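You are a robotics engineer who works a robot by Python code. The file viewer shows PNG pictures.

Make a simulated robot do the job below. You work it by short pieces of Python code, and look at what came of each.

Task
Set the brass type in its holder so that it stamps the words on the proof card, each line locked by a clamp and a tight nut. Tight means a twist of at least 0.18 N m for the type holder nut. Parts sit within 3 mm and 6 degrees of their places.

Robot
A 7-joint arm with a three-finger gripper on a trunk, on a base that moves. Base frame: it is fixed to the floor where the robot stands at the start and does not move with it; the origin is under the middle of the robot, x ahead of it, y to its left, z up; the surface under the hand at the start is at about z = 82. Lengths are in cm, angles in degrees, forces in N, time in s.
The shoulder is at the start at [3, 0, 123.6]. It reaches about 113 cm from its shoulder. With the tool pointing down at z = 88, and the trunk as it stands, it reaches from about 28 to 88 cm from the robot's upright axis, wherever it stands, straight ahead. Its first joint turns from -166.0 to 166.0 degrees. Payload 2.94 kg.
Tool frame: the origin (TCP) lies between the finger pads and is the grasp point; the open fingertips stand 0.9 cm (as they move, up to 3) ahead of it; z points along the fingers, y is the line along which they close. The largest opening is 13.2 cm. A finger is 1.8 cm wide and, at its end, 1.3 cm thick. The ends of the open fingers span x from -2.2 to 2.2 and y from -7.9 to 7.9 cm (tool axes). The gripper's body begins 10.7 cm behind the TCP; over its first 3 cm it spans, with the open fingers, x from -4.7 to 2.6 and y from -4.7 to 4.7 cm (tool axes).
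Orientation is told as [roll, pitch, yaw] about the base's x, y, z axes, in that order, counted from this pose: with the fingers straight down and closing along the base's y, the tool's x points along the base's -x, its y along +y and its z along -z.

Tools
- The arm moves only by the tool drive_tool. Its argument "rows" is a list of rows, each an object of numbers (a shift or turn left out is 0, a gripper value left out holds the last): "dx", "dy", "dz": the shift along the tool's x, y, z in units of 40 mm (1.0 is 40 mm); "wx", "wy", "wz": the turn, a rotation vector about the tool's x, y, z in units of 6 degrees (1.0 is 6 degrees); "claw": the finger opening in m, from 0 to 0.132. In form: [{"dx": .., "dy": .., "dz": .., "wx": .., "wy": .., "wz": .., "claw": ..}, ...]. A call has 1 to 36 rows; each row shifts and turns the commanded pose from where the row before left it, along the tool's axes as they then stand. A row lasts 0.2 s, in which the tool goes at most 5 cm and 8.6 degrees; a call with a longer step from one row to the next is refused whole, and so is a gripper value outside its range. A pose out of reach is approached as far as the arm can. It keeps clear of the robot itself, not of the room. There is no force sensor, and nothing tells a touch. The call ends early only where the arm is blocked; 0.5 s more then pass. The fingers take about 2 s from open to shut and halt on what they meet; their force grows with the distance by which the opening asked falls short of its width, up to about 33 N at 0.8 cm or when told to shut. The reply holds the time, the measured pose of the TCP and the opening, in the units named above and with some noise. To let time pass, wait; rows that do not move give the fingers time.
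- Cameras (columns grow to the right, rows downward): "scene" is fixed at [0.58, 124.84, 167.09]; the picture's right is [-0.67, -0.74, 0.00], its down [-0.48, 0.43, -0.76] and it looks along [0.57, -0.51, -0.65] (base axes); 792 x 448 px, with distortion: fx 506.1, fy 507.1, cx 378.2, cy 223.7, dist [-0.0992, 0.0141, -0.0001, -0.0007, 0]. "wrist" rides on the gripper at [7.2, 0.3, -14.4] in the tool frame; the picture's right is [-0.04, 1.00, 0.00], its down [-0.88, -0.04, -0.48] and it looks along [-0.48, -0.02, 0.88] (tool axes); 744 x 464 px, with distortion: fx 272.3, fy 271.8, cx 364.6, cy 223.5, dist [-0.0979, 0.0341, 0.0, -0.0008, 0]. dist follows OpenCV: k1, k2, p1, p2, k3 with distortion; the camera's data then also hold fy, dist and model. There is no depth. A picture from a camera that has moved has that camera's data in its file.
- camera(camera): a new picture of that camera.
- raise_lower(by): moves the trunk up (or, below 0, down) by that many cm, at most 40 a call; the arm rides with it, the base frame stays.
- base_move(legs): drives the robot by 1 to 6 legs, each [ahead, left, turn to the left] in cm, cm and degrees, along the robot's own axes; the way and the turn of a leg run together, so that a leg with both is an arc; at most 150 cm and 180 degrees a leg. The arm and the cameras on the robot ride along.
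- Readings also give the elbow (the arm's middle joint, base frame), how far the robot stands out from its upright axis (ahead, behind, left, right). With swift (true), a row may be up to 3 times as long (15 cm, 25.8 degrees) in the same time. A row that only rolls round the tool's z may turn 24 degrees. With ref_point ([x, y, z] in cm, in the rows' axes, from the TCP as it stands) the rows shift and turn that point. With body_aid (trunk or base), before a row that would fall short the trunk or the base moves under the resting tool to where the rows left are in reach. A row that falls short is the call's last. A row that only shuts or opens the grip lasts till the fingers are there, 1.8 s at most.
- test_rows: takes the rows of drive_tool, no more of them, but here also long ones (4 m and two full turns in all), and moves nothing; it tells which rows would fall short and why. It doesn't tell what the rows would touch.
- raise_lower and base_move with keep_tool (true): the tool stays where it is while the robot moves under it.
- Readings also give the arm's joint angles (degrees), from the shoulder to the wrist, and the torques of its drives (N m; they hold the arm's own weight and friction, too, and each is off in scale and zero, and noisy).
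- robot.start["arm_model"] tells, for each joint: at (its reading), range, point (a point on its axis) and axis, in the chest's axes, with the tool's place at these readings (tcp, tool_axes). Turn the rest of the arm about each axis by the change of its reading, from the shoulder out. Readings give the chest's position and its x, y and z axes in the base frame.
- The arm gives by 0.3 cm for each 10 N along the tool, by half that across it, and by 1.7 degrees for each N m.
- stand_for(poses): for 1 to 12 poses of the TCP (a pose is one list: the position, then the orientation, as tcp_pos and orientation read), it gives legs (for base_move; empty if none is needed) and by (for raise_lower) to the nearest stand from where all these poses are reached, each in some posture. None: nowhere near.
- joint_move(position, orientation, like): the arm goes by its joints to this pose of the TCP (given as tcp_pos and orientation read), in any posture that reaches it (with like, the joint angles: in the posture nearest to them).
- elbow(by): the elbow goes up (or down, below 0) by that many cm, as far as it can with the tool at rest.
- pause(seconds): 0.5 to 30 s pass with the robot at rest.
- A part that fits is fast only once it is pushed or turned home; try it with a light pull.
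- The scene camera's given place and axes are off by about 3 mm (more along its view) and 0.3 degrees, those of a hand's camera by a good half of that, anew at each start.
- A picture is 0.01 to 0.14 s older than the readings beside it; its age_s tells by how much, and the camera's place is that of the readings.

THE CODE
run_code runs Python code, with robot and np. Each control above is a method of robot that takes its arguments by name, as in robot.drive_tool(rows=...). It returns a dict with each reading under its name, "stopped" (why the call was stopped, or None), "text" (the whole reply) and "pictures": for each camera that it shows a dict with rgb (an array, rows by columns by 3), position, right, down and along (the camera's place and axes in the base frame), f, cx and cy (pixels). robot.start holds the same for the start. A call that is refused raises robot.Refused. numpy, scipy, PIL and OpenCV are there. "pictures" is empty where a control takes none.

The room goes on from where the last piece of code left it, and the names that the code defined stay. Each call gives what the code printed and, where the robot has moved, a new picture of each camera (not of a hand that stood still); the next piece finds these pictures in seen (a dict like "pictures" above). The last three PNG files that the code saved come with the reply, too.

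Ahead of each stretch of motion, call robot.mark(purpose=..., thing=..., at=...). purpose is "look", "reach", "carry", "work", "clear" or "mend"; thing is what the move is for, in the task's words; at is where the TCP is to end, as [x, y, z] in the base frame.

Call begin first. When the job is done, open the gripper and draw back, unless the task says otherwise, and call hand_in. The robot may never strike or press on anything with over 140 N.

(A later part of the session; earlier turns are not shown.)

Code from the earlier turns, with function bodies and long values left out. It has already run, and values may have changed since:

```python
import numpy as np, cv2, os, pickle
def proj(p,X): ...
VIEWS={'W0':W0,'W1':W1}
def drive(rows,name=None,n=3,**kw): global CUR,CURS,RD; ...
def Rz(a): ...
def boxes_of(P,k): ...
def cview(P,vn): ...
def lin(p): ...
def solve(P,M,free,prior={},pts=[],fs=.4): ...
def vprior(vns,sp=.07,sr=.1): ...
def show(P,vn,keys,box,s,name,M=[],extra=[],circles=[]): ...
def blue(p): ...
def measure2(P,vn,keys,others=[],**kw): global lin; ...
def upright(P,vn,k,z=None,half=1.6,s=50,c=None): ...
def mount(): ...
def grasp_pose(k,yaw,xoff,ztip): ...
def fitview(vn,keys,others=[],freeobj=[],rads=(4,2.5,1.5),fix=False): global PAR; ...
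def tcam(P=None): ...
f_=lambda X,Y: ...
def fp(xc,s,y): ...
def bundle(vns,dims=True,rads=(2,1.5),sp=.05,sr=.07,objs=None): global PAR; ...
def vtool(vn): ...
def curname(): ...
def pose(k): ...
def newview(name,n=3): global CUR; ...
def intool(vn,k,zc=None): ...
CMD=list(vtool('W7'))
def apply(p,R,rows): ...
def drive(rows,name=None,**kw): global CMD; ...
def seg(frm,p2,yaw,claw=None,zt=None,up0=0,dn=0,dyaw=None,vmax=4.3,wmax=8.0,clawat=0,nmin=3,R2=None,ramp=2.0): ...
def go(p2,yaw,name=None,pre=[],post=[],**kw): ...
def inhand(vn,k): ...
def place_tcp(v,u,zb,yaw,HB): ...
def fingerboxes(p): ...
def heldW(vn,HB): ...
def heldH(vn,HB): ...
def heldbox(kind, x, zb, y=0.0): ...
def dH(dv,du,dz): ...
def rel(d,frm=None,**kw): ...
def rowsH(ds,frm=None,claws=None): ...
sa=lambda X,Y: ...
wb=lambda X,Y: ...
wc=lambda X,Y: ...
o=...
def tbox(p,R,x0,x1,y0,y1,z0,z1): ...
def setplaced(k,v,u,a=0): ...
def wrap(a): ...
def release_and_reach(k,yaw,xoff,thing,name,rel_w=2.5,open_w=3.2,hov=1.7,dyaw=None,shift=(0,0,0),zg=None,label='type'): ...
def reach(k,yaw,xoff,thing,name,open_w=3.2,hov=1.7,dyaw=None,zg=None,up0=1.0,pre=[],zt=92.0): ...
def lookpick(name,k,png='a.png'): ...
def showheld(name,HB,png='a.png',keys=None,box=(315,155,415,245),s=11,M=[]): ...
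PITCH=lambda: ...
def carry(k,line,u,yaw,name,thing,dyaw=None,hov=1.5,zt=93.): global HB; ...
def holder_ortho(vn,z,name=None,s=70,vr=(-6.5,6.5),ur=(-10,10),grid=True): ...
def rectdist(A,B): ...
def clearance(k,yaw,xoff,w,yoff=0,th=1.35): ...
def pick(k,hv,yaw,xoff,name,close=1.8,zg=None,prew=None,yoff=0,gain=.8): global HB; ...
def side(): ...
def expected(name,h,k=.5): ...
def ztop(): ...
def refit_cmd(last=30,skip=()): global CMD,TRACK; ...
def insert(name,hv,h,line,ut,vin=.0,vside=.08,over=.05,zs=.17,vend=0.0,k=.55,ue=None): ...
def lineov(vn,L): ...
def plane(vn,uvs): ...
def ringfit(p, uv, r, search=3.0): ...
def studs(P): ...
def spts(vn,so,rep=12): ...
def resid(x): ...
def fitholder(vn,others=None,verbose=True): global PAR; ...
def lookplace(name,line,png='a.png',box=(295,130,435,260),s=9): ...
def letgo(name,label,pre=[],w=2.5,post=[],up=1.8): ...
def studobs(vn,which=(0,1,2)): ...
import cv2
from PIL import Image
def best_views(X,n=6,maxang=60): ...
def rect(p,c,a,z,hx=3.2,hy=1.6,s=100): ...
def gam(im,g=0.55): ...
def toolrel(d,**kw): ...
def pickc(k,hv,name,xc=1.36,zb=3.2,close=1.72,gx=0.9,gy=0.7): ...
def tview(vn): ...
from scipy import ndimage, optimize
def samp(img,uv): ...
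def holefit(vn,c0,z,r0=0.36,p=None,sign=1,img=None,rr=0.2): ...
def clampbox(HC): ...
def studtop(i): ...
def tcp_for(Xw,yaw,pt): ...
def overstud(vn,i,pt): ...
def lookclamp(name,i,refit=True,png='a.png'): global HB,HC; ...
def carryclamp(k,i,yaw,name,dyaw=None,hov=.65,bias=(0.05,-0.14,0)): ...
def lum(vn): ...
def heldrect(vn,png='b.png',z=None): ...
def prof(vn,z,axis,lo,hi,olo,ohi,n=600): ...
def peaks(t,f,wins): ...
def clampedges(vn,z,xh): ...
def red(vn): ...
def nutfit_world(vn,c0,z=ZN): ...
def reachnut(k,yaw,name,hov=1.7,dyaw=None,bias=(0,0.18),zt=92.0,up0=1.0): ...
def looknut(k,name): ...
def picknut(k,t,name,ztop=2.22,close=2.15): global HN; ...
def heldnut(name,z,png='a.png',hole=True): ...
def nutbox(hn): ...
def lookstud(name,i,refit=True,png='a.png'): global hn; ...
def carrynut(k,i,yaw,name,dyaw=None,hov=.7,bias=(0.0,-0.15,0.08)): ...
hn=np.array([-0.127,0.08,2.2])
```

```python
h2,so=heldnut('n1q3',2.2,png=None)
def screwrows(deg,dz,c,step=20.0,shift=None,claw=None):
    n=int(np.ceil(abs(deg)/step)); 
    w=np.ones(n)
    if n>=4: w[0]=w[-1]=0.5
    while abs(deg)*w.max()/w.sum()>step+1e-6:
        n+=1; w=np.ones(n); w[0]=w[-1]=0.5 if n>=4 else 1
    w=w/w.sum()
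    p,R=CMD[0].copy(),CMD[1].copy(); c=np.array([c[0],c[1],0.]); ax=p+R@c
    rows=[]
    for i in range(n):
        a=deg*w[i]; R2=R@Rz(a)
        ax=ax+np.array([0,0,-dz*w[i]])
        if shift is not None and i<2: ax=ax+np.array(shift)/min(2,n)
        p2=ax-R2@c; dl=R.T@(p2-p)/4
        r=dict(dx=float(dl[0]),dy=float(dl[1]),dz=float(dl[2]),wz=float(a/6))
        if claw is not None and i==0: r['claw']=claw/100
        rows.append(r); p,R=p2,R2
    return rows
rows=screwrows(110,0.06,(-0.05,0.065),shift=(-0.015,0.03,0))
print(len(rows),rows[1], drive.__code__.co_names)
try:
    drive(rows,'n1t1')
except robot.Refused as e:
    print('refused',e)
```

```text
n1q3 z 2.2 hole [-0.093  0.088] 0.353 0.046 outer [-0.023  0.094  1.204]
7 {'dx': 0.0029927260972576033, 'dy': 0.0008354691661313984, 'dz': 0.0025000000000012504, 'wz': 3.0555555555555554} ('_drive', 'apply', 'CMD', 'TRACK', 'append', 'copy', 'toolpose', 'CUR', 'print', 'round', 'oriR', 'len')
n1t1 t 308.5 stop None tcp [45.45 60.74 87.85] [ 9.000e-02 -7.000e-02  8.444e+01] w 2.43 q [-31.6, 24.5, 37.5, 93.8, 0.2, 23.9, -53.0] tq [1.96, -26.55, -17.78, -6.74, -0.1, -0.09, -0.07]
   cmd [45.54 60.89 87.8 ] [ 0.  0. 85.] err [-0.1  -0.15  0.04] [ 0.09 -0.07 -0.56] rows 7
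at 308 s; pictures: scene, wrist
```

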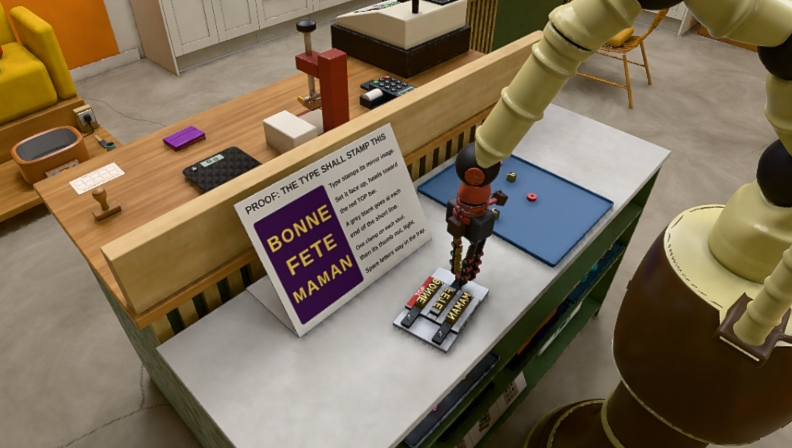

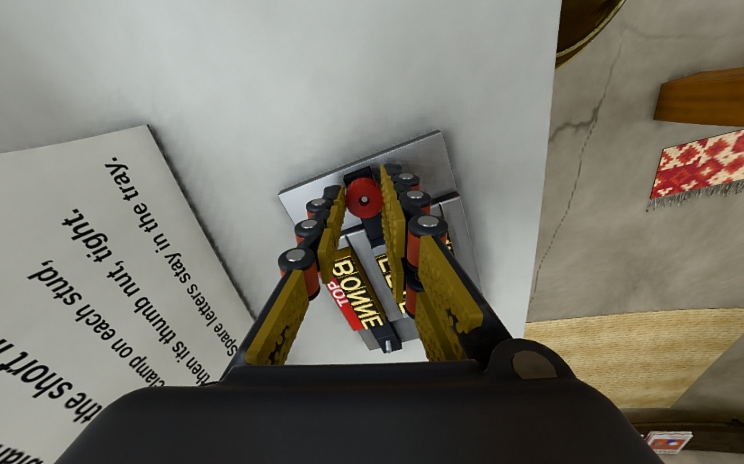

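```python
def nuttiles(names,png='a.png',S=12):
    box=(339,172,389,228); T=[]
    for n in names:
        im=np.array(Image.fromarray(gam(np.asarray(VIEWS[n]['rgb']),.7)[box[1]:box[3],box[0]:box[2]]).resize(((box[2]-box[0])*S,(box[3]-box[1])*S),Image.BICUBIC))
        for yy in range(0,im.shape[0],S*5): cv2.line(im,(0,yy),(12,yy),(0,255,0),1); cv2.line(im,(im.shape[1]//2-60,yy),(im.shape[1]//2-55,yy),(0,255,0),1)
        cv2.putText(im,n,(5,18),0,.6,(255,255,0)); T.append(im)
    Image.fromarray(np.hstack(T)).save(png)
nuttiles(['n1q2','n1q3','n1t1'],S=10)
d=lookstud('n1t1',1,png='b.png')
```

```text
n1t1 rms 0.29 [0.09, 0.04, -0.05, -0.02, -0.04, 0.06] studs []
hole-stud (v,u,z) [ 0.043  0.073 -0.572] vis-cmd inH [-0.03 -0.11 -0.01] [ 6.00e-02 -5.00e-02  8.45e+01]
at 308 s; pictures: a.png, b.png
```

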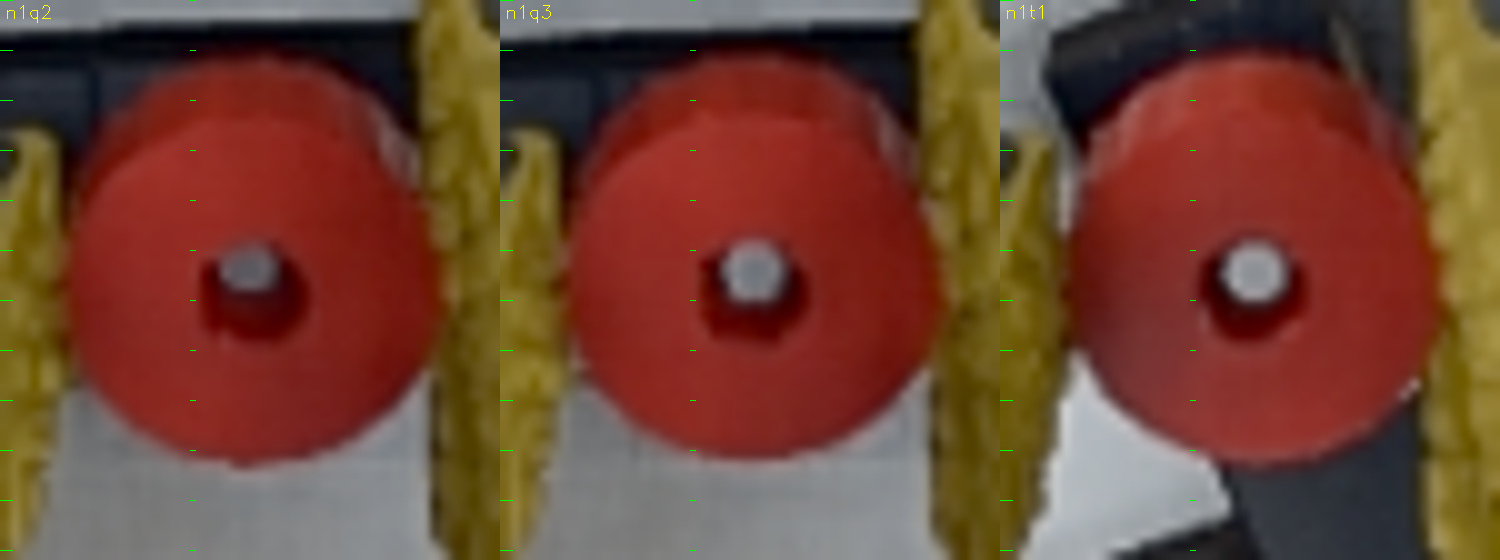

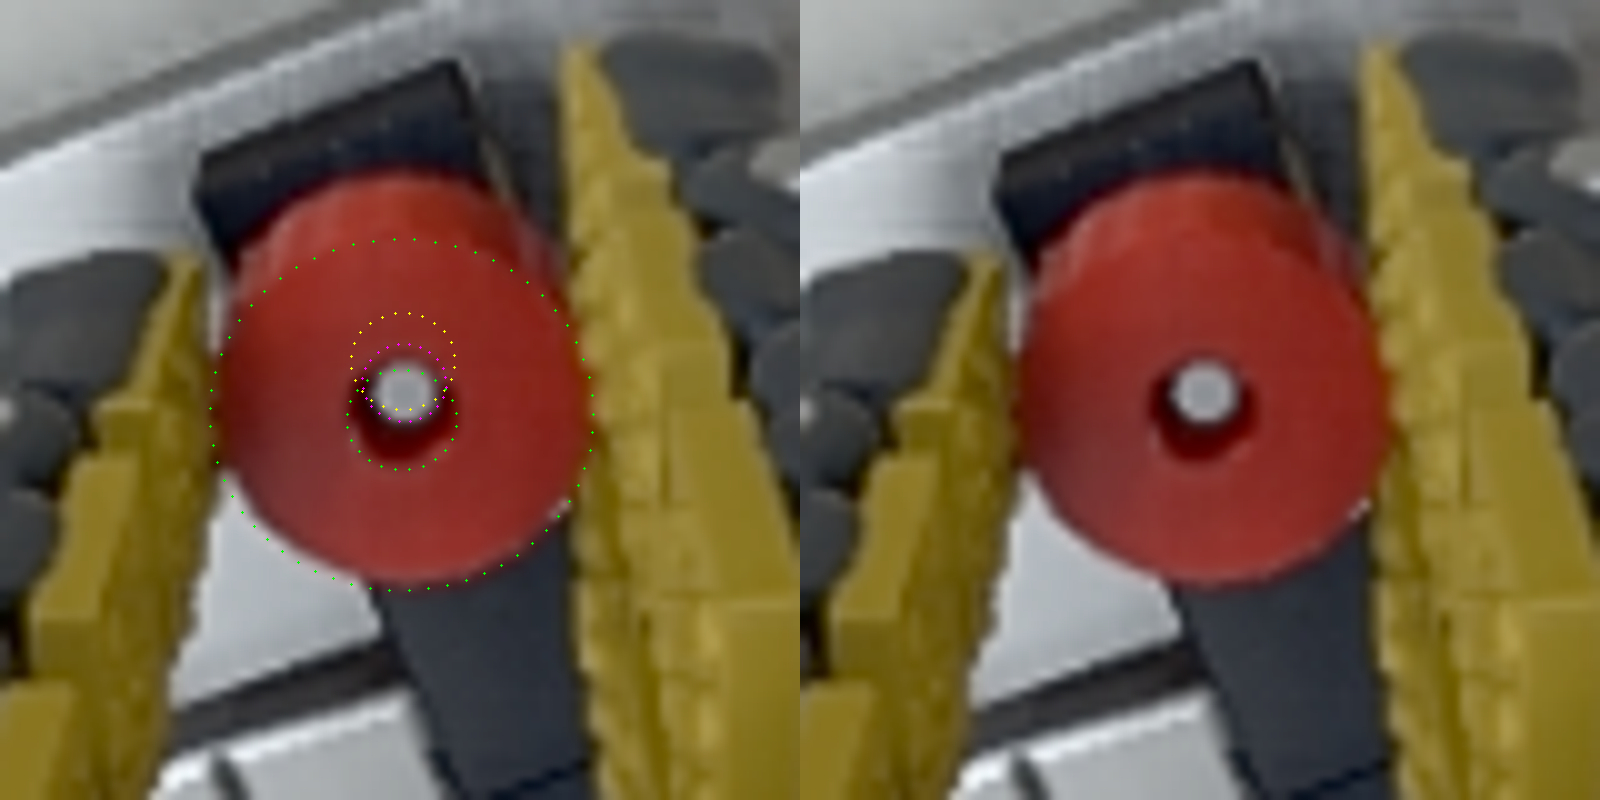

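```python
drive(screwrows(215,0.13,(-0.06,0.07),shift=(-0.025,0.045,0),step=22),'n1t2')
d=lookstud('n1t2',1,png='b.png')
nuttiles(['n1q3','n1t1','n1t2'],S=10)
```

```text
n1t2 t 311.0 stop None tcp [45.48 61.09 87.77] [-1.2000e-01 -2.1000e-01 -1.3027e+02] w 2.43 q [-32.0, 24.6, 37.8, 93.2, 0.2, 24.3, 162.1] tq [-1.05, -26.53, -17.21, -6.03, 0.33, 0.03, 0.01]
   cmd [45.44 61.1  87.67] [   0.    0. -130.] err [ 0.04 -0.01  0.09] [-0.12 -0.21 -0.27] rows 11
n1t2 rms 0.37 [0.01, -0.01, 0.1, 0.01, -0.02, 0.02] studs []
hole-stud (v,u,z) [ 0.034  0.083 -0.499] vis-cmd inH [ 0.05 -0.03  0.19] [-1.1000e-01 -1.9000e-01 -1.3026e+02]
at 311 s; pictures: scene, wrist, b.png, a.png
```

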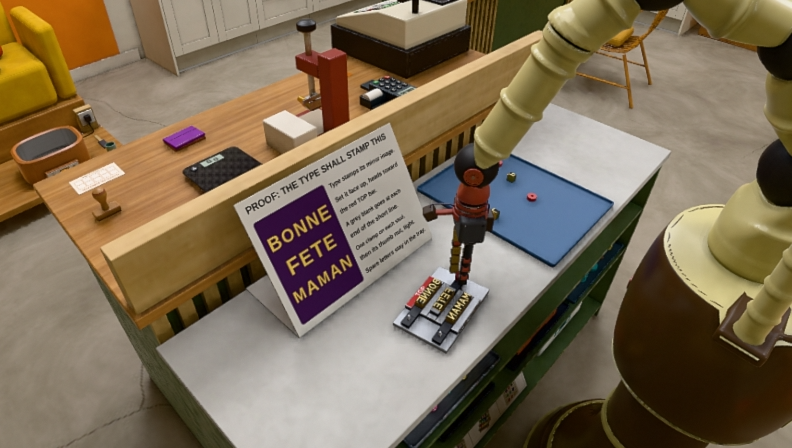

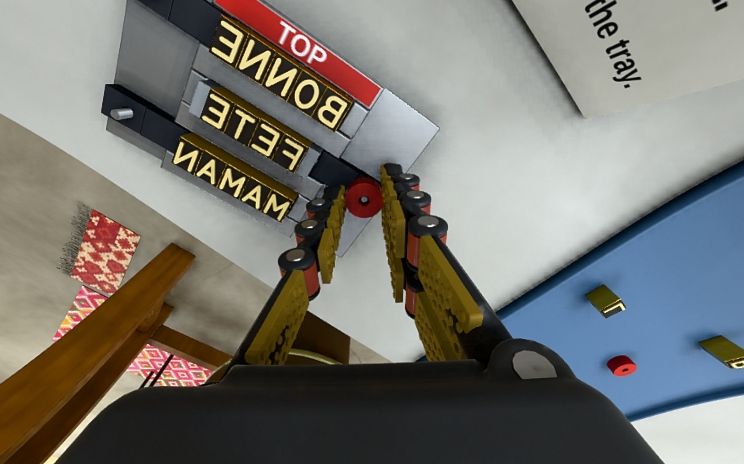

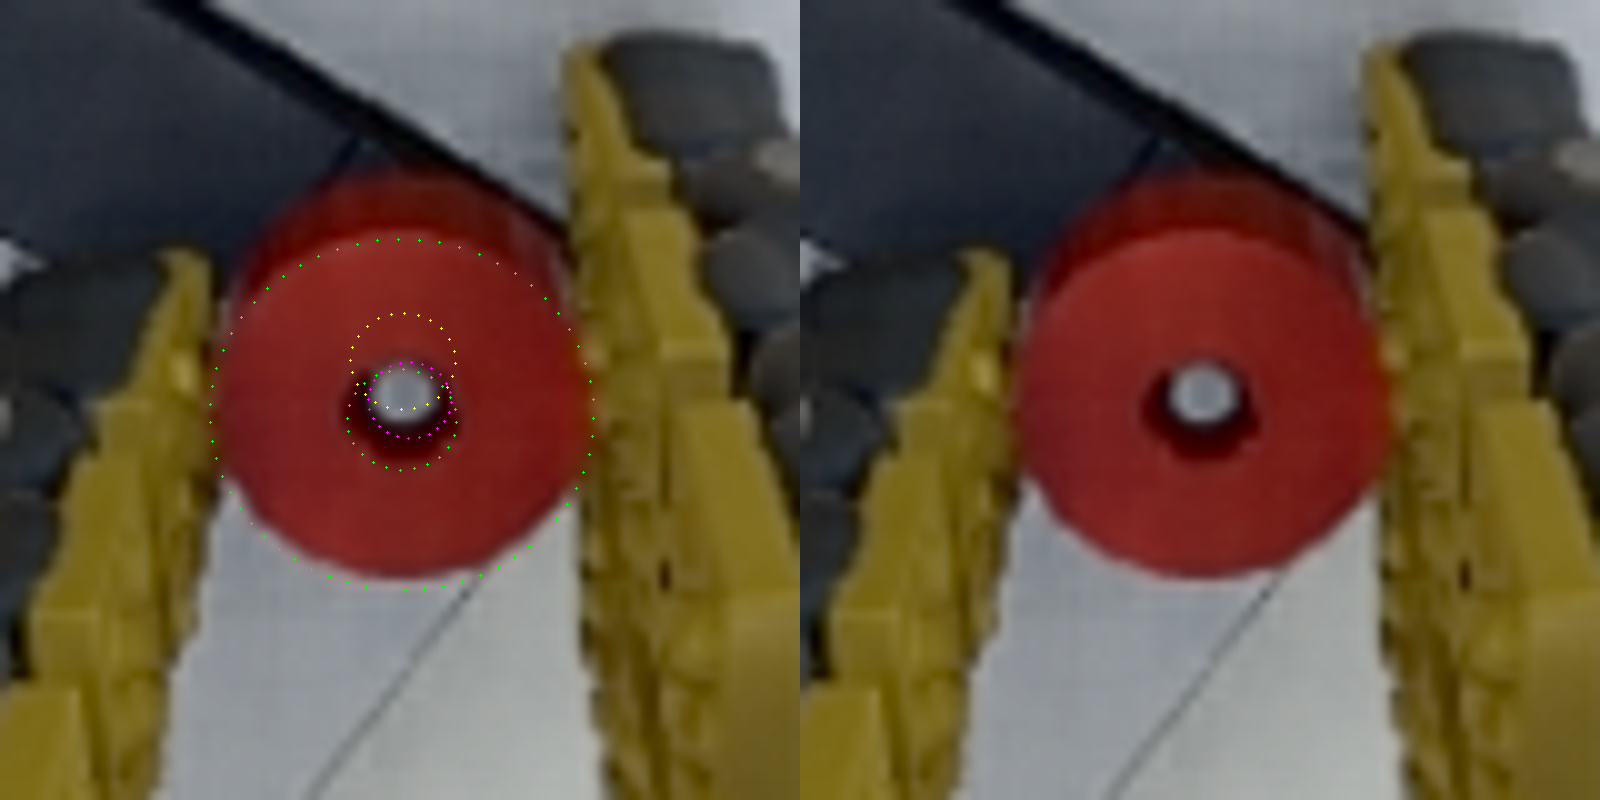

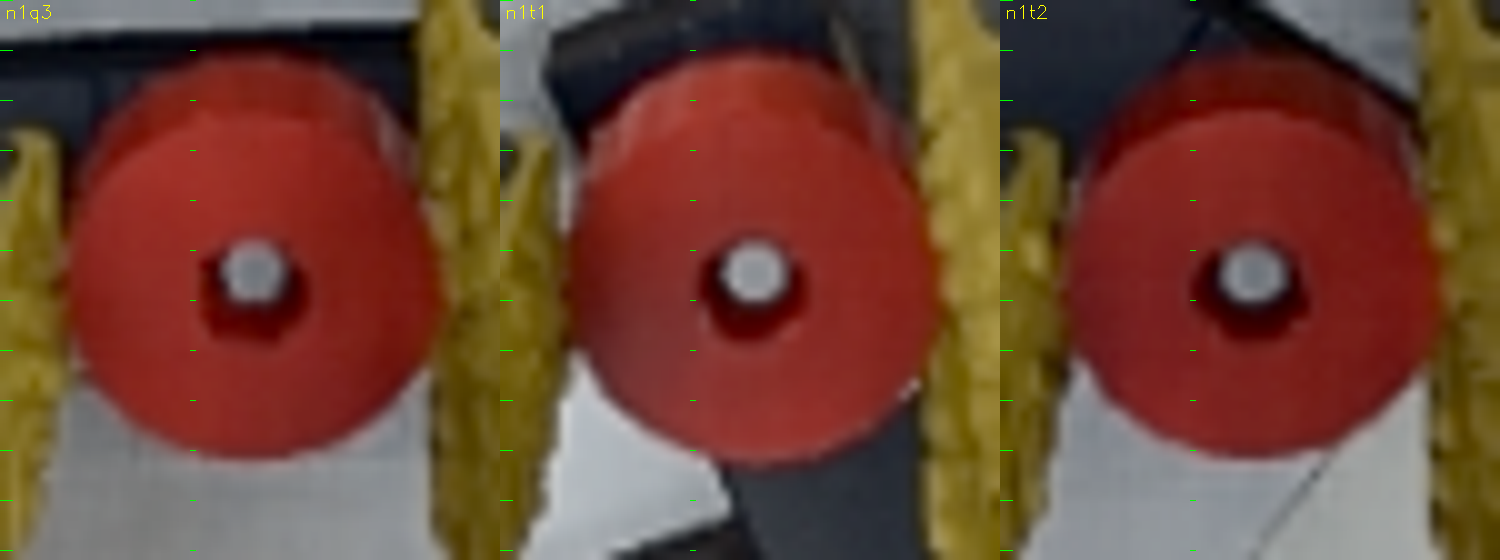

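```python
CN=(-0.05,0.07)
def seqrows(parts):
    # parts: list of ('claw',w) / ('screw',deg,dz,shift,step); builds rows against a scratch commanded pose
    global CMD
    keep=[CMD[0].copy(),CMD[1].copy()]; rows=[]
    try:
        for pt in parts:
            if pt[0]=='claw': rows.append({'claw':pt[1]/100})
            else:
                r=screwrows(pt[1],pt[2],CN,step=pt[4] if len(pt)>4 else 22,shift=pt[3] if len(pt)>3 else None)
                rows+=r; a=apply(CMD[0],CMD[1],r); CMD[0],CMD[1]=a[0],a[1]
    finally:
        CMD[0],CMD[1]=keep
    return rows
a=apply(CMD[0],CMD[1],screwrows(-20,0,CN)); print(type(a),len(a),a[0])
rows=seqrows([('claw',3.1),('screw',-327,-0.08,(0.01,-0.02,0),23.5),('claw',2.1),('screw',165,0.1,None,22)])
print(len(rows))
robot.mark(purpose='work',thing='thumb nut',at=[45.5,61.0,87.6])
drive(rows,'n1t3')
d=lookstud('n1t3',1,png='b.png')
nuttiles(['n1t1','n1t2','n1t3'],S=10)
```

```text
<class 'list'> 2 [45.41165231 61.08388264 87.6741732 ]
26
n1t3 t 317.9 stop None tcp [45.36 60.89 87.73] [-0.06  0.13 31.48] w 2.43 q [-31.9, 25.2, 36.7, 94.2, -0.3, 23.7, 0.7] tq [-1.74, -27.17, -18.36, -7.58, 0.51, -0.39, -0.08]
   cmd [45.47 60.91 87.65] [ 0.  0. 32.] err [-0.1  -0.02  0.08] [-0.06  0.13 -0.52] rows 26
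n1t3 rms 0.31 [0.12, -0.07, -0.01, -0.13, 0.02, 0.08] studs []
hole-stud (v,u,z) [ 0.11   0.056 -0.649] vis-cmd inH [-0.01 -0.11  0.06] [-0.17  0.21 31.56]
at 318 s; pictures: scene, wrist, b.png, a.png
```

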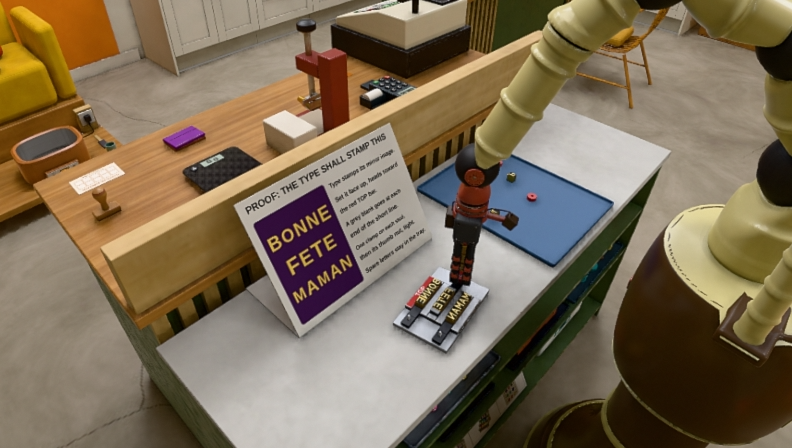

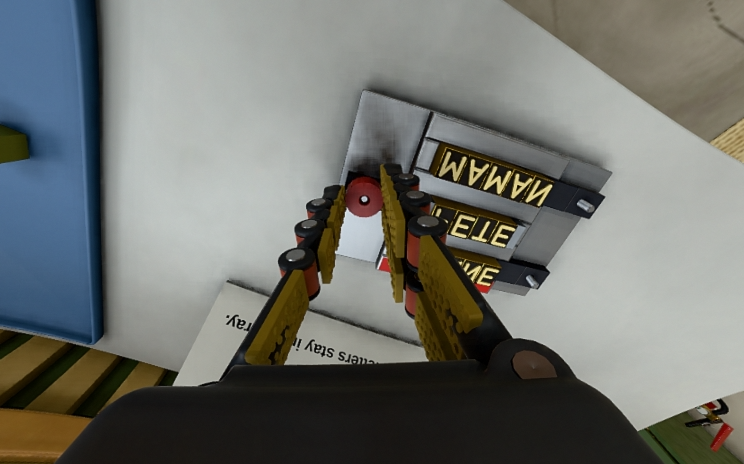

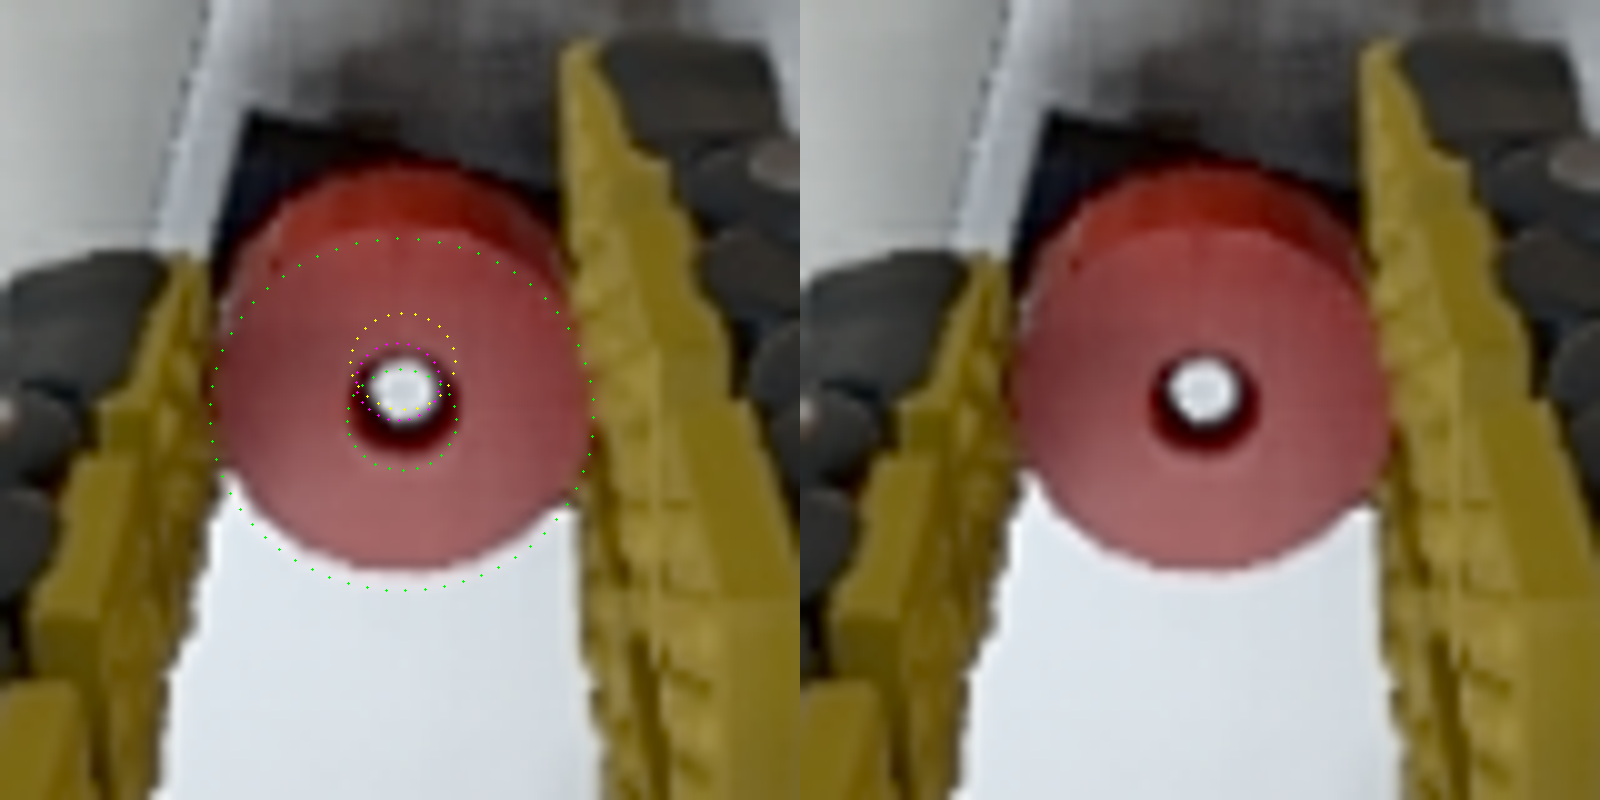

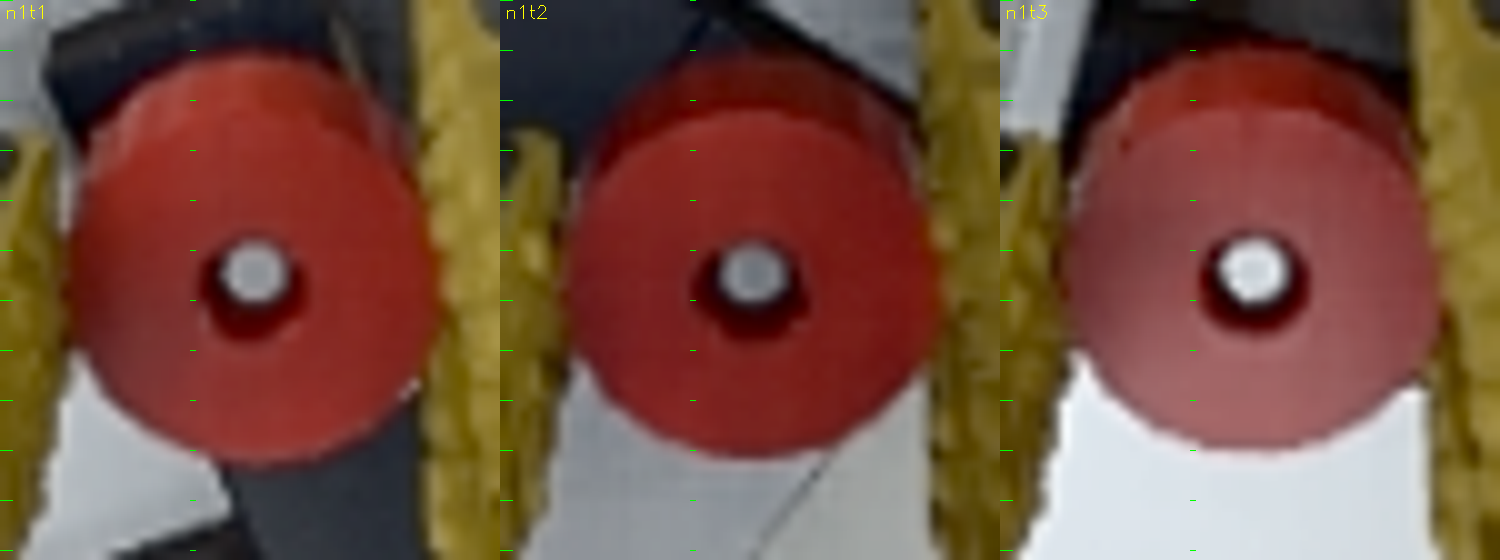

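```python
def studdepth(vn,z=2.2):
    img=np.asarray(VIEWS[vn]['rgb'],float)
    grey=np.minimum(img[...,1],img[...,2])
    cs,rs,es=holefit(vn,(0.05,0.08),z,r0=0.22,sign=-1,img=grey,rr=.18)
    # nut rim: rear arc by redness, front arc (bottom edge of the side) by redness
    rd=img[...,0]/(img.sum(-1)+10); p=tcam(); 
    def arc(c,ths,zz,lo,hi):
        pts=[]
        for th in ths:
            e=np.array([np.cos(np.radians(th)),np.sin(np.radians(th))]); rr=np.linspace(lo,hi,61)
            X=np.c_[c[0]+rr*e[0],c[1]+rr*e[1],np.full(61,zz)]
            f=samp(rd,proj(p,X)); g=-np.gradient(ndimage.gaussian_filter1d(f,1.5)); i=np.argmax(g[2:-2])+2
            w=np.clip(g[max(0,i-8):i+9],0,None)**2; pts.append(np.array(c)+e*(w*rr[max(0,i-8):i+9]).sum()/w.sum())
        return np.array(pts)
    P=arc((-0.04,0.08),np.linspace(135,225,25),z,1.0,1.55)
    s=optimize.least_squares(lambda q:np.hypot(*(P-q[:2]).T)-1.27,[-.04,.08],loss='soft_l1',f_scale=0.02)
    dep=(cs[0]-s.x[0])/((7.093-cs[0])/(14.2+z))
    return np.round(cs,3),round(rs,3),np.round(s.x,3),'tip below top',round(dep,2)
for n in ['n1q3','n1t1','n1t2','n1t3']: print(n,studdepth(n))
drive(screwrows(162,0.08,CN,shift=(0.015,-0.025,0),step=22),'n1t4')
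print(studdepth('n1t4'))
nuttiles(['n1t2','n1t3','n1t4'],S=10)
```

```text
n1q3 (array([0.076, 0.099]), np.float64(0.199), array([-0.016,  0.068]), 'tip below top', np.float64(0.22))
n1t1 (array([0.066, 0.107]), np.float64(0.192), array([-0.101,  0.211]), 'tip below top', np.float64(0.39))
n1t2 (array([0.057, 0.097]), np.float64(0.193), array([0.005, 0.085]), 'tip below top', np.float64(0.12))
n1t3 (array([0.081, 0.1  ]), np.float64(0.2), array([0.046, 0.091]), 'tip below top', np.float64(0.08))
n1t4 t 320.0 stop None tcp [45.45 60.96 87.77] [ 5.0e-02 -2.0e-01 -1.3e+02] w 2.43 q [-32.0, 24.8, 37.6, 93.6, -0.1, 24.0, 162.0] tq [0.07, -28.85, -18.87, -7.03, 0.22, -0.34, -0.07]
   cmd [45.46 61.05 87.57] [   0.    0. -130.] err [-0.02 -0.09  0.19] [ 0.05 -0.2   0.  ] rows 9
(array([0.054, 0.107]), np.float64(0.192), array([0.032, 0.097]), 'tip below top', np.float64(0.05))
at 320 s; pictures: scene, wrist, a.png
```

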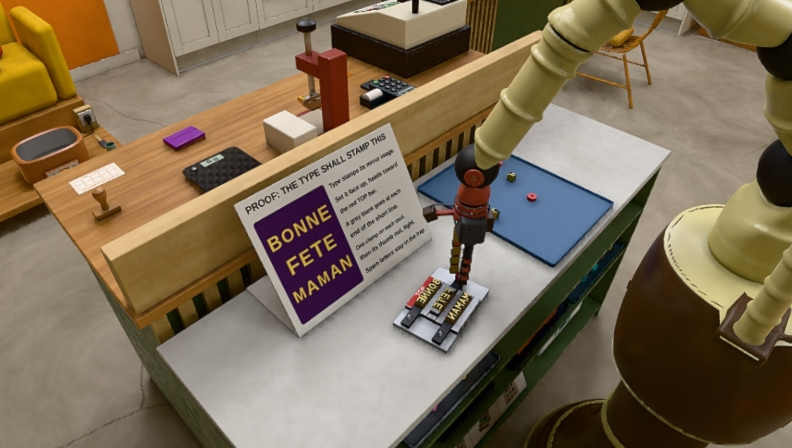

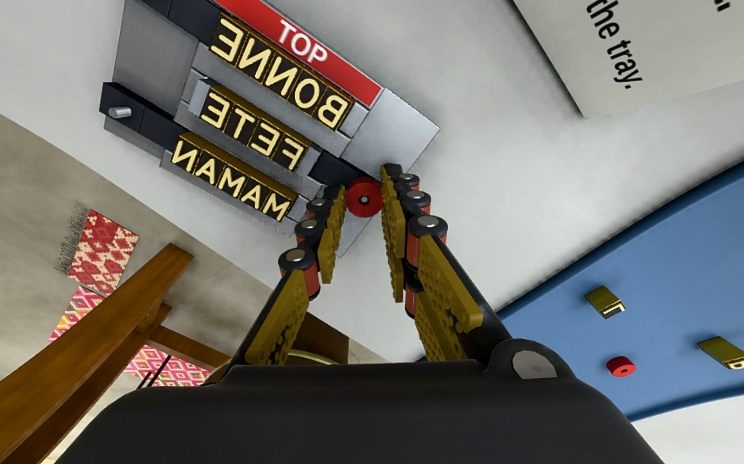

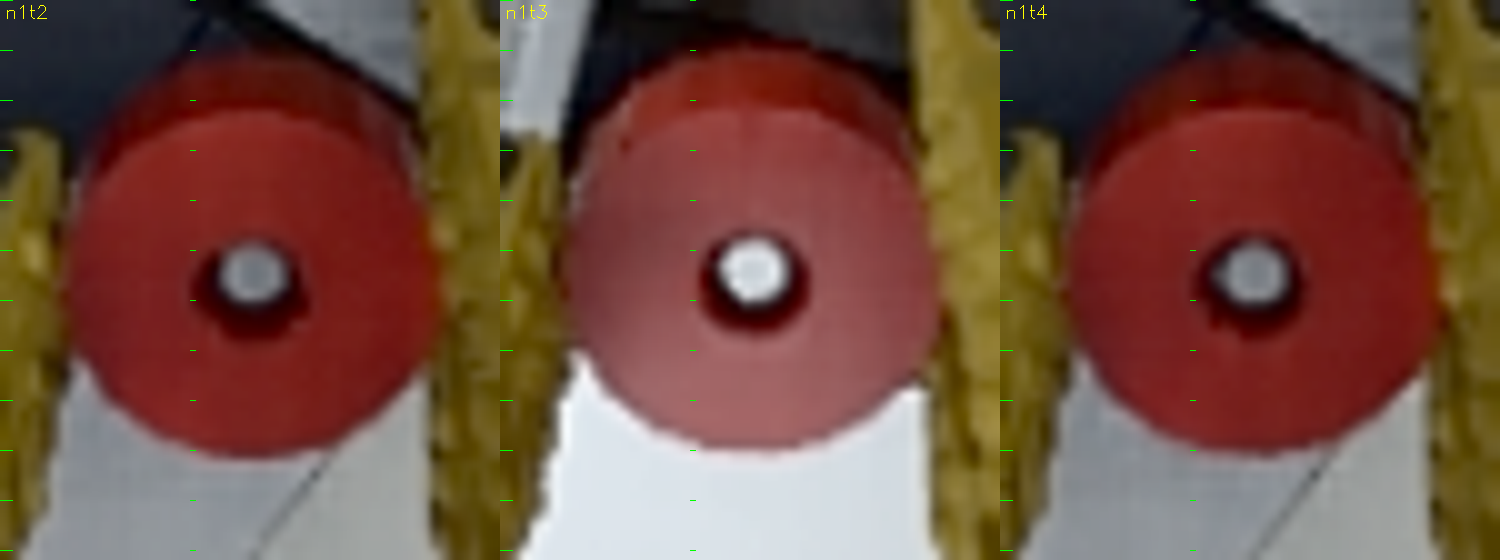

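```python
CN=(-0.03,0.075)
rows=seqrows([('claw',3.1),('screw',-327,0.0,None,23.5),('claw',2.1),('screw',165,0.05,None,22)])
drive(rows,'n1t5')
print(studdepth('n1t5'))
nuttiles(['n1t3','n1t4','n1t5'],S=10)
```

```text
n1t5 t 327.1 stop None tcp [45.34 60.79 87.69] [ 0.25 -0.   31.75] w 2.43 q [-31.7, 24.1, 38.9, 92.7, 0.5, 24.0, -0.5] tq [0.07, -26.49, -17.65, -6.48, 0.18, -0.07, -0.08]
   cmd [45.52 60.9  87.52] [ 0.  0. 32.] err [-0.18 -0.11  0.16] [ 0.25 -0.   -0.25] rows 26
(array([0.06 , 0.083]), np.float64(0.205), array([0.053, 0.082]), 'tip below top', np.float64(0.02))
at 327 s; pictures: scene, wrist, a.png
```

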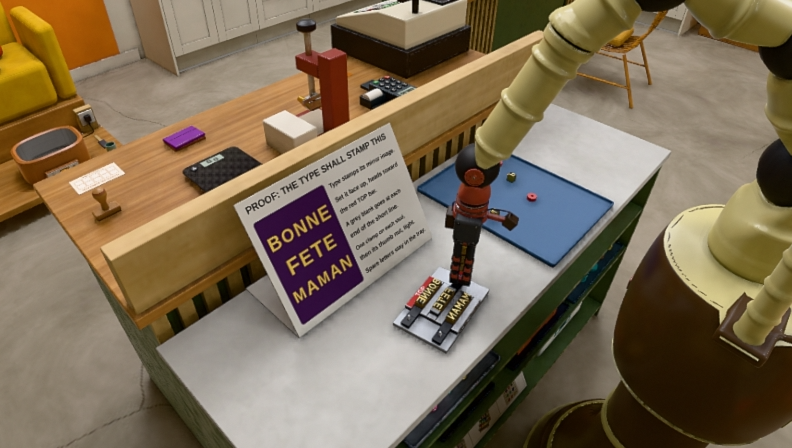

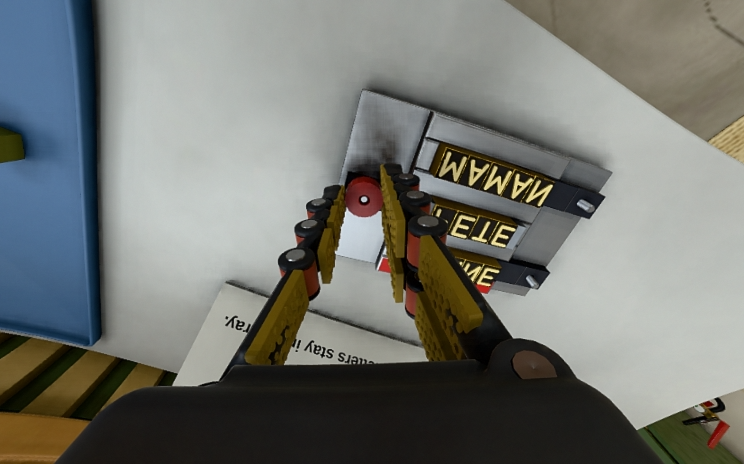

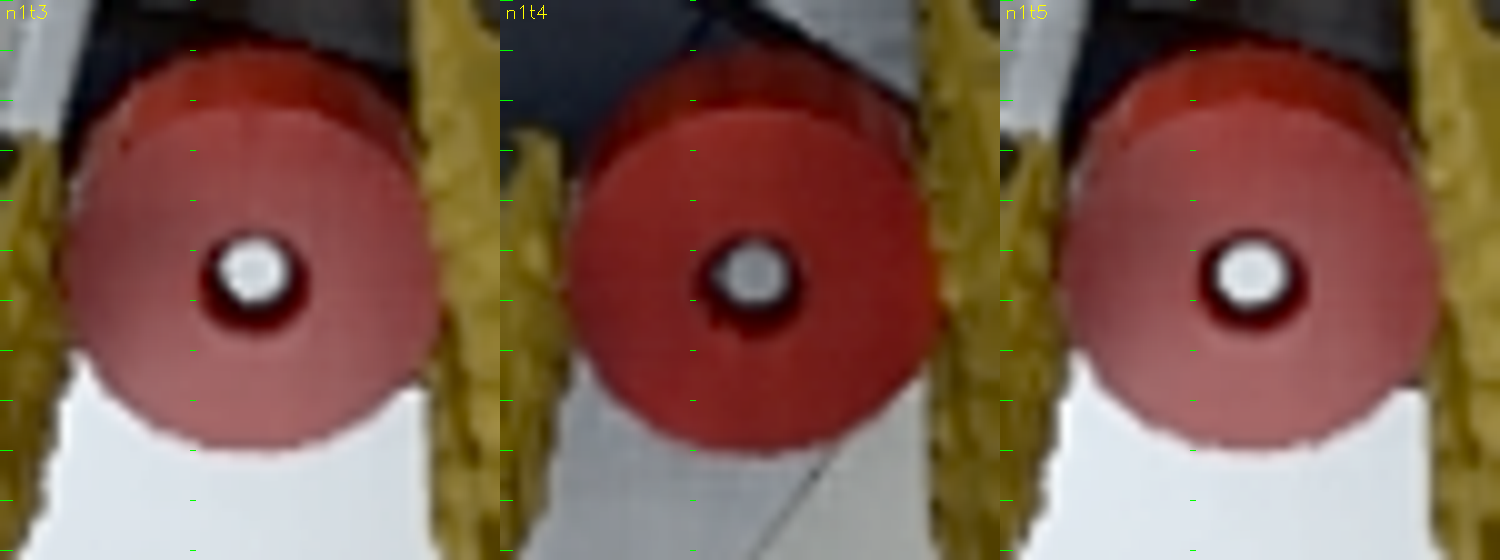

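```python
drive(screwrows(162,0.03,CN,step=22),'n1t6')
print(studdepth('n1t6'))
nuttiles(['n1t2','n1t4','n1t6'],S=10)
```

```text
n1t6 t 329.2 stop None tcp [45.38 60.9  87.64] [ 5.0000e-02 -2.2000e-01 -1.3011e+02] w 2.43 q [-32.0, 24.1, 38.9, 92.6, -0.1, 24.2, 162.1] tq [-0.18, -27.7, -18.04, -6.7, 0.28, 0.03, -0.05]
   cmd [45.46 61.05 87.49] [   0.    0. -130.] err [-0.09 -0.15  0.14] [ 0.05 -0.22 -0.11] rows 9
(array([0.041, 0.086]), np.float64(0.198), array([0.061, 0.07 ]), 'tip below top', np.float64(-0.05))
at 329 s; pictures: scene, wrist, a.png
```

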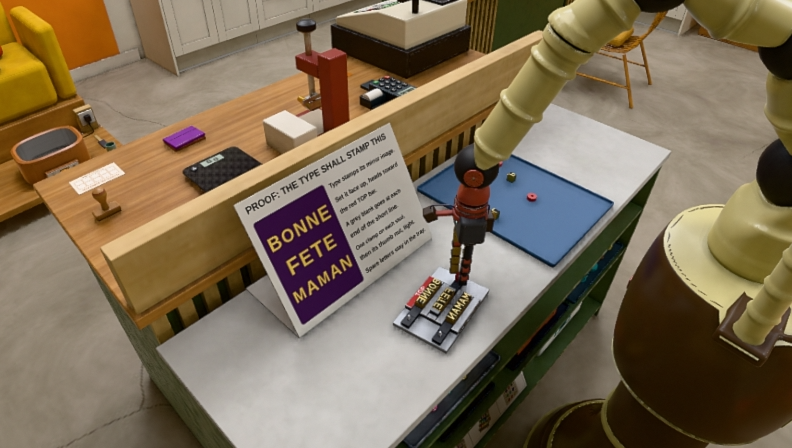

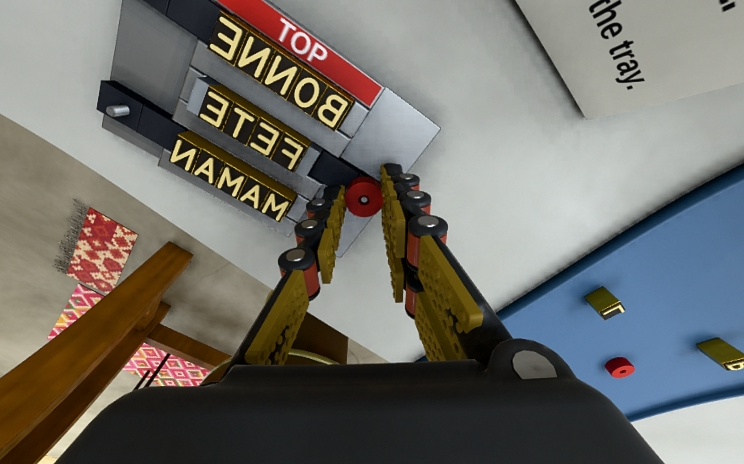

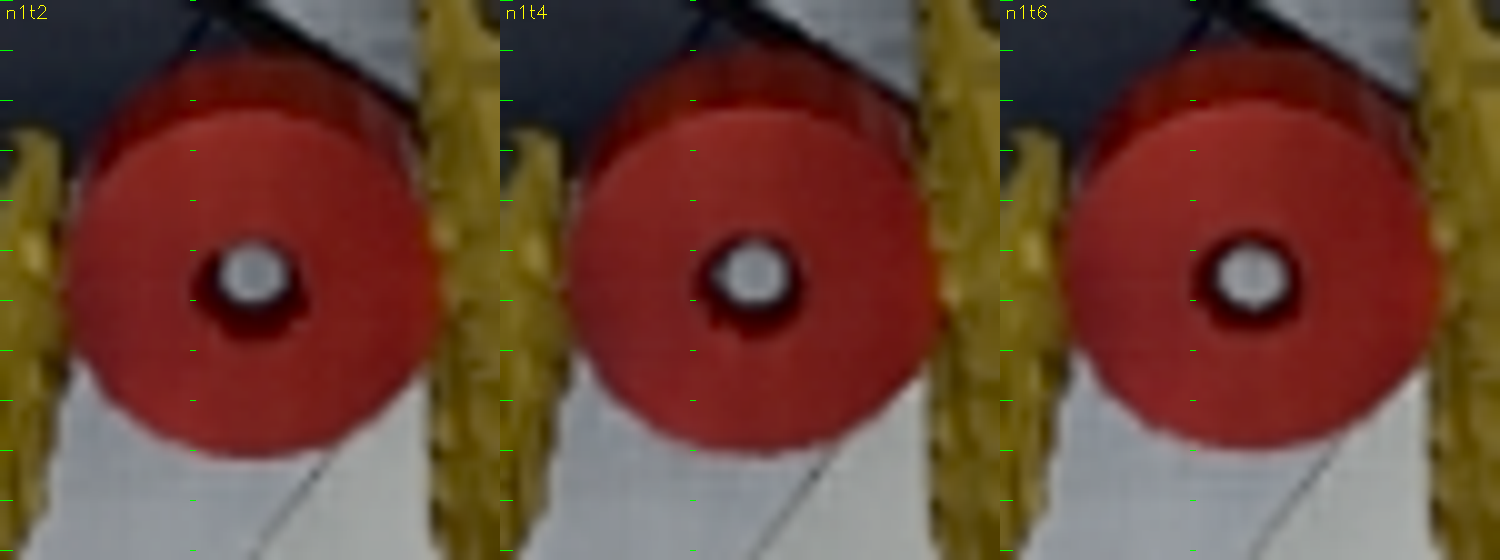

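```python
rows=seqrows([('claw',3.1),('screw',-327,0.04,None,23.5),('claw',2.1),('screw',165,0.05,None,22)])
drive(rows,'n1t7')
print(studdepth('n1t7'))
nuttiles(['n1t3','n1t5','n1t7'],S=10)
```

```text
n1t7 t 336.0 stop None tcp [45.45 60.86 87.43] [-0.06  0.31 31.72] w 2.39 q [-31.8, 23.8, 39.6, 92.2, 0.1, 24.3, 0.0] tq [1.37, -28.02, -17.34, -5.5, 0.09, 0.34, -0.06]
   cmd [45.52 60.9  87.4 ] [ 0.  0. 32.] err [-0.07 -0.04  0.03] [-0.06  0.31 -0.28] rows 26
(array([-0.002,  0.017]), np.float64(0.209), array([0.023, 0.012]), 'tip below top', np.float64(-0.06))
at 336 s; pictures: scene, wrist, a.png
```

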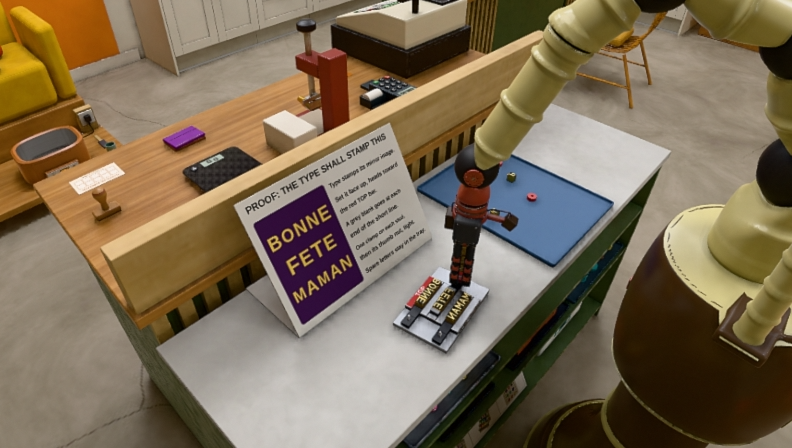

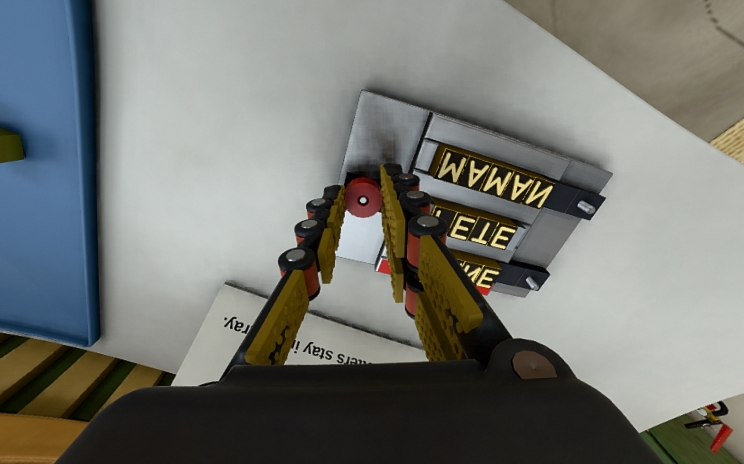

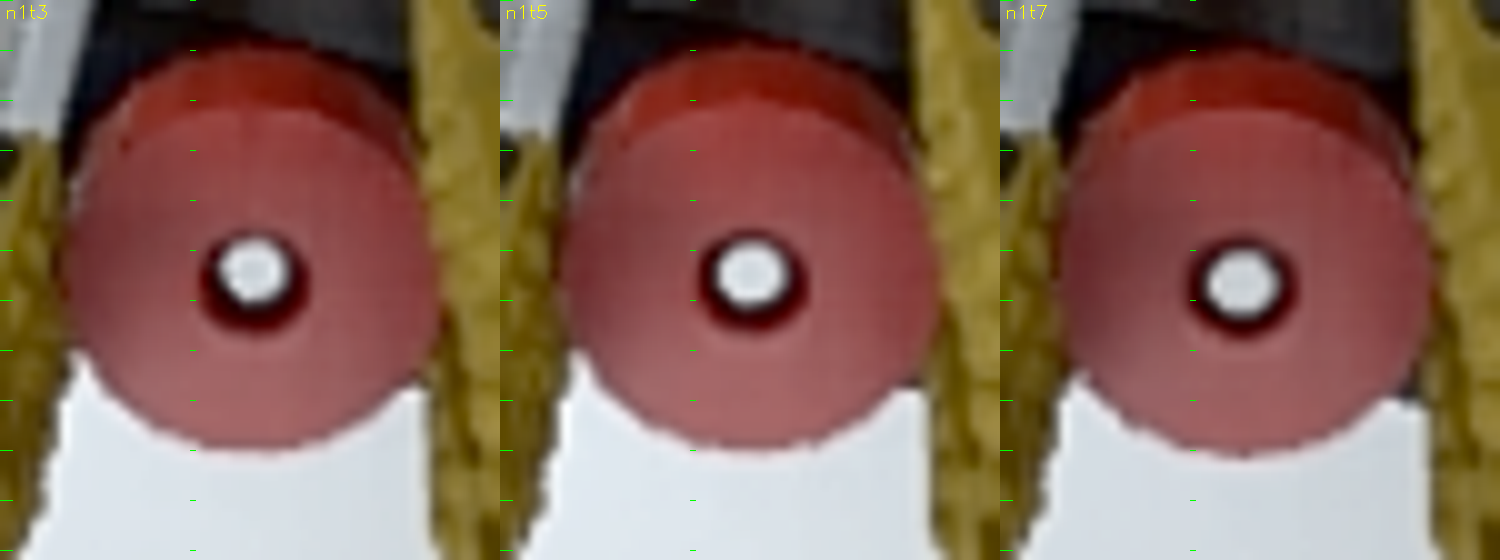

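```python
def tq7(n=8):
    out=[]
    for i in range(n):
        r=robot.camera(camera='scene')
        out.append([r['joint torques'][6],r['joint angles'][6],r['time_s']])
    out=np.array(out); return out
o=tq7(); print(o[:,0],o[:,0].mean().round(3),o[:,1].mean().round(2),o[[0,-1],2])
drive(screwrows(5,0.0,CN),'n1t8')
o=tq7(); print(o[:,0],o[:,0].mean().round(3),o[:,1].mean().round(2),o[[0,-1],2])
print(studdepth('n1t8'))
nuttiles(['n1t7','n1t8'],S=14)
```

```text
Traceback (most recent call last):
  File "code139", line 7, in <module>
    o=tq7(); print(o[:,0],o[:,0].mean().round(3),o[:,1].mean().round(2),o[[0,-1],2])
  File "code139", line 5, in tq7
    out.append([r['joint torques'][6],r['joint angles'][6],r['time_s']])
                ~^^^^^^^^^^^^^^^^^
KeyError: 'joint torques'
at 336 s; pictures: none, as the robot has not moved
```

```python
def tq7(n=2):
    out=[]
    for i in range(n):
        r=robot.pause(seconds=0.5)
        out.append([r['joint torques'][6],r['joint angles'][6],r['orientation'][2],r['time_s']])
    return np.array(out)
drive(screwrows(5,0.0,CN),'n1t8')
print(tq7(2))
print(studdepth('n1t8'))
nuttiles(['n1t7','n1t8'],S=14)
```

```text
n1t8 t 336.7 stop None tcp [45.44 60.85 87.58] [ 0.1   0.21 26.94] w 2.39 q [-31.8, 23.7, 39.6, 92.3, 0.4, 24.3, 4.4] tq [1.29, -27.73, -17.05, -5.08, 0.08, 0.62, 0.02]
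   cmd [45.51 60.9  87.4 ] [ 0.  0. 27.] err [-0.07 -0.05  0.18] [ 0.1   0.21 -0.06] rows 1
[[-4.000e-02  4.500e+00  2.680e+01  3.372e+02]
 [ 5.000e-02  4.400e+00  2.680e+01  3.377e+02]]
(array([-0.007,  0.019]), np.float64(0.21), array([0.022, 0.01 ]), 'tip below top', np.float64(-0.07))
at 338 s; pictures: scene, wrist, a.png
```

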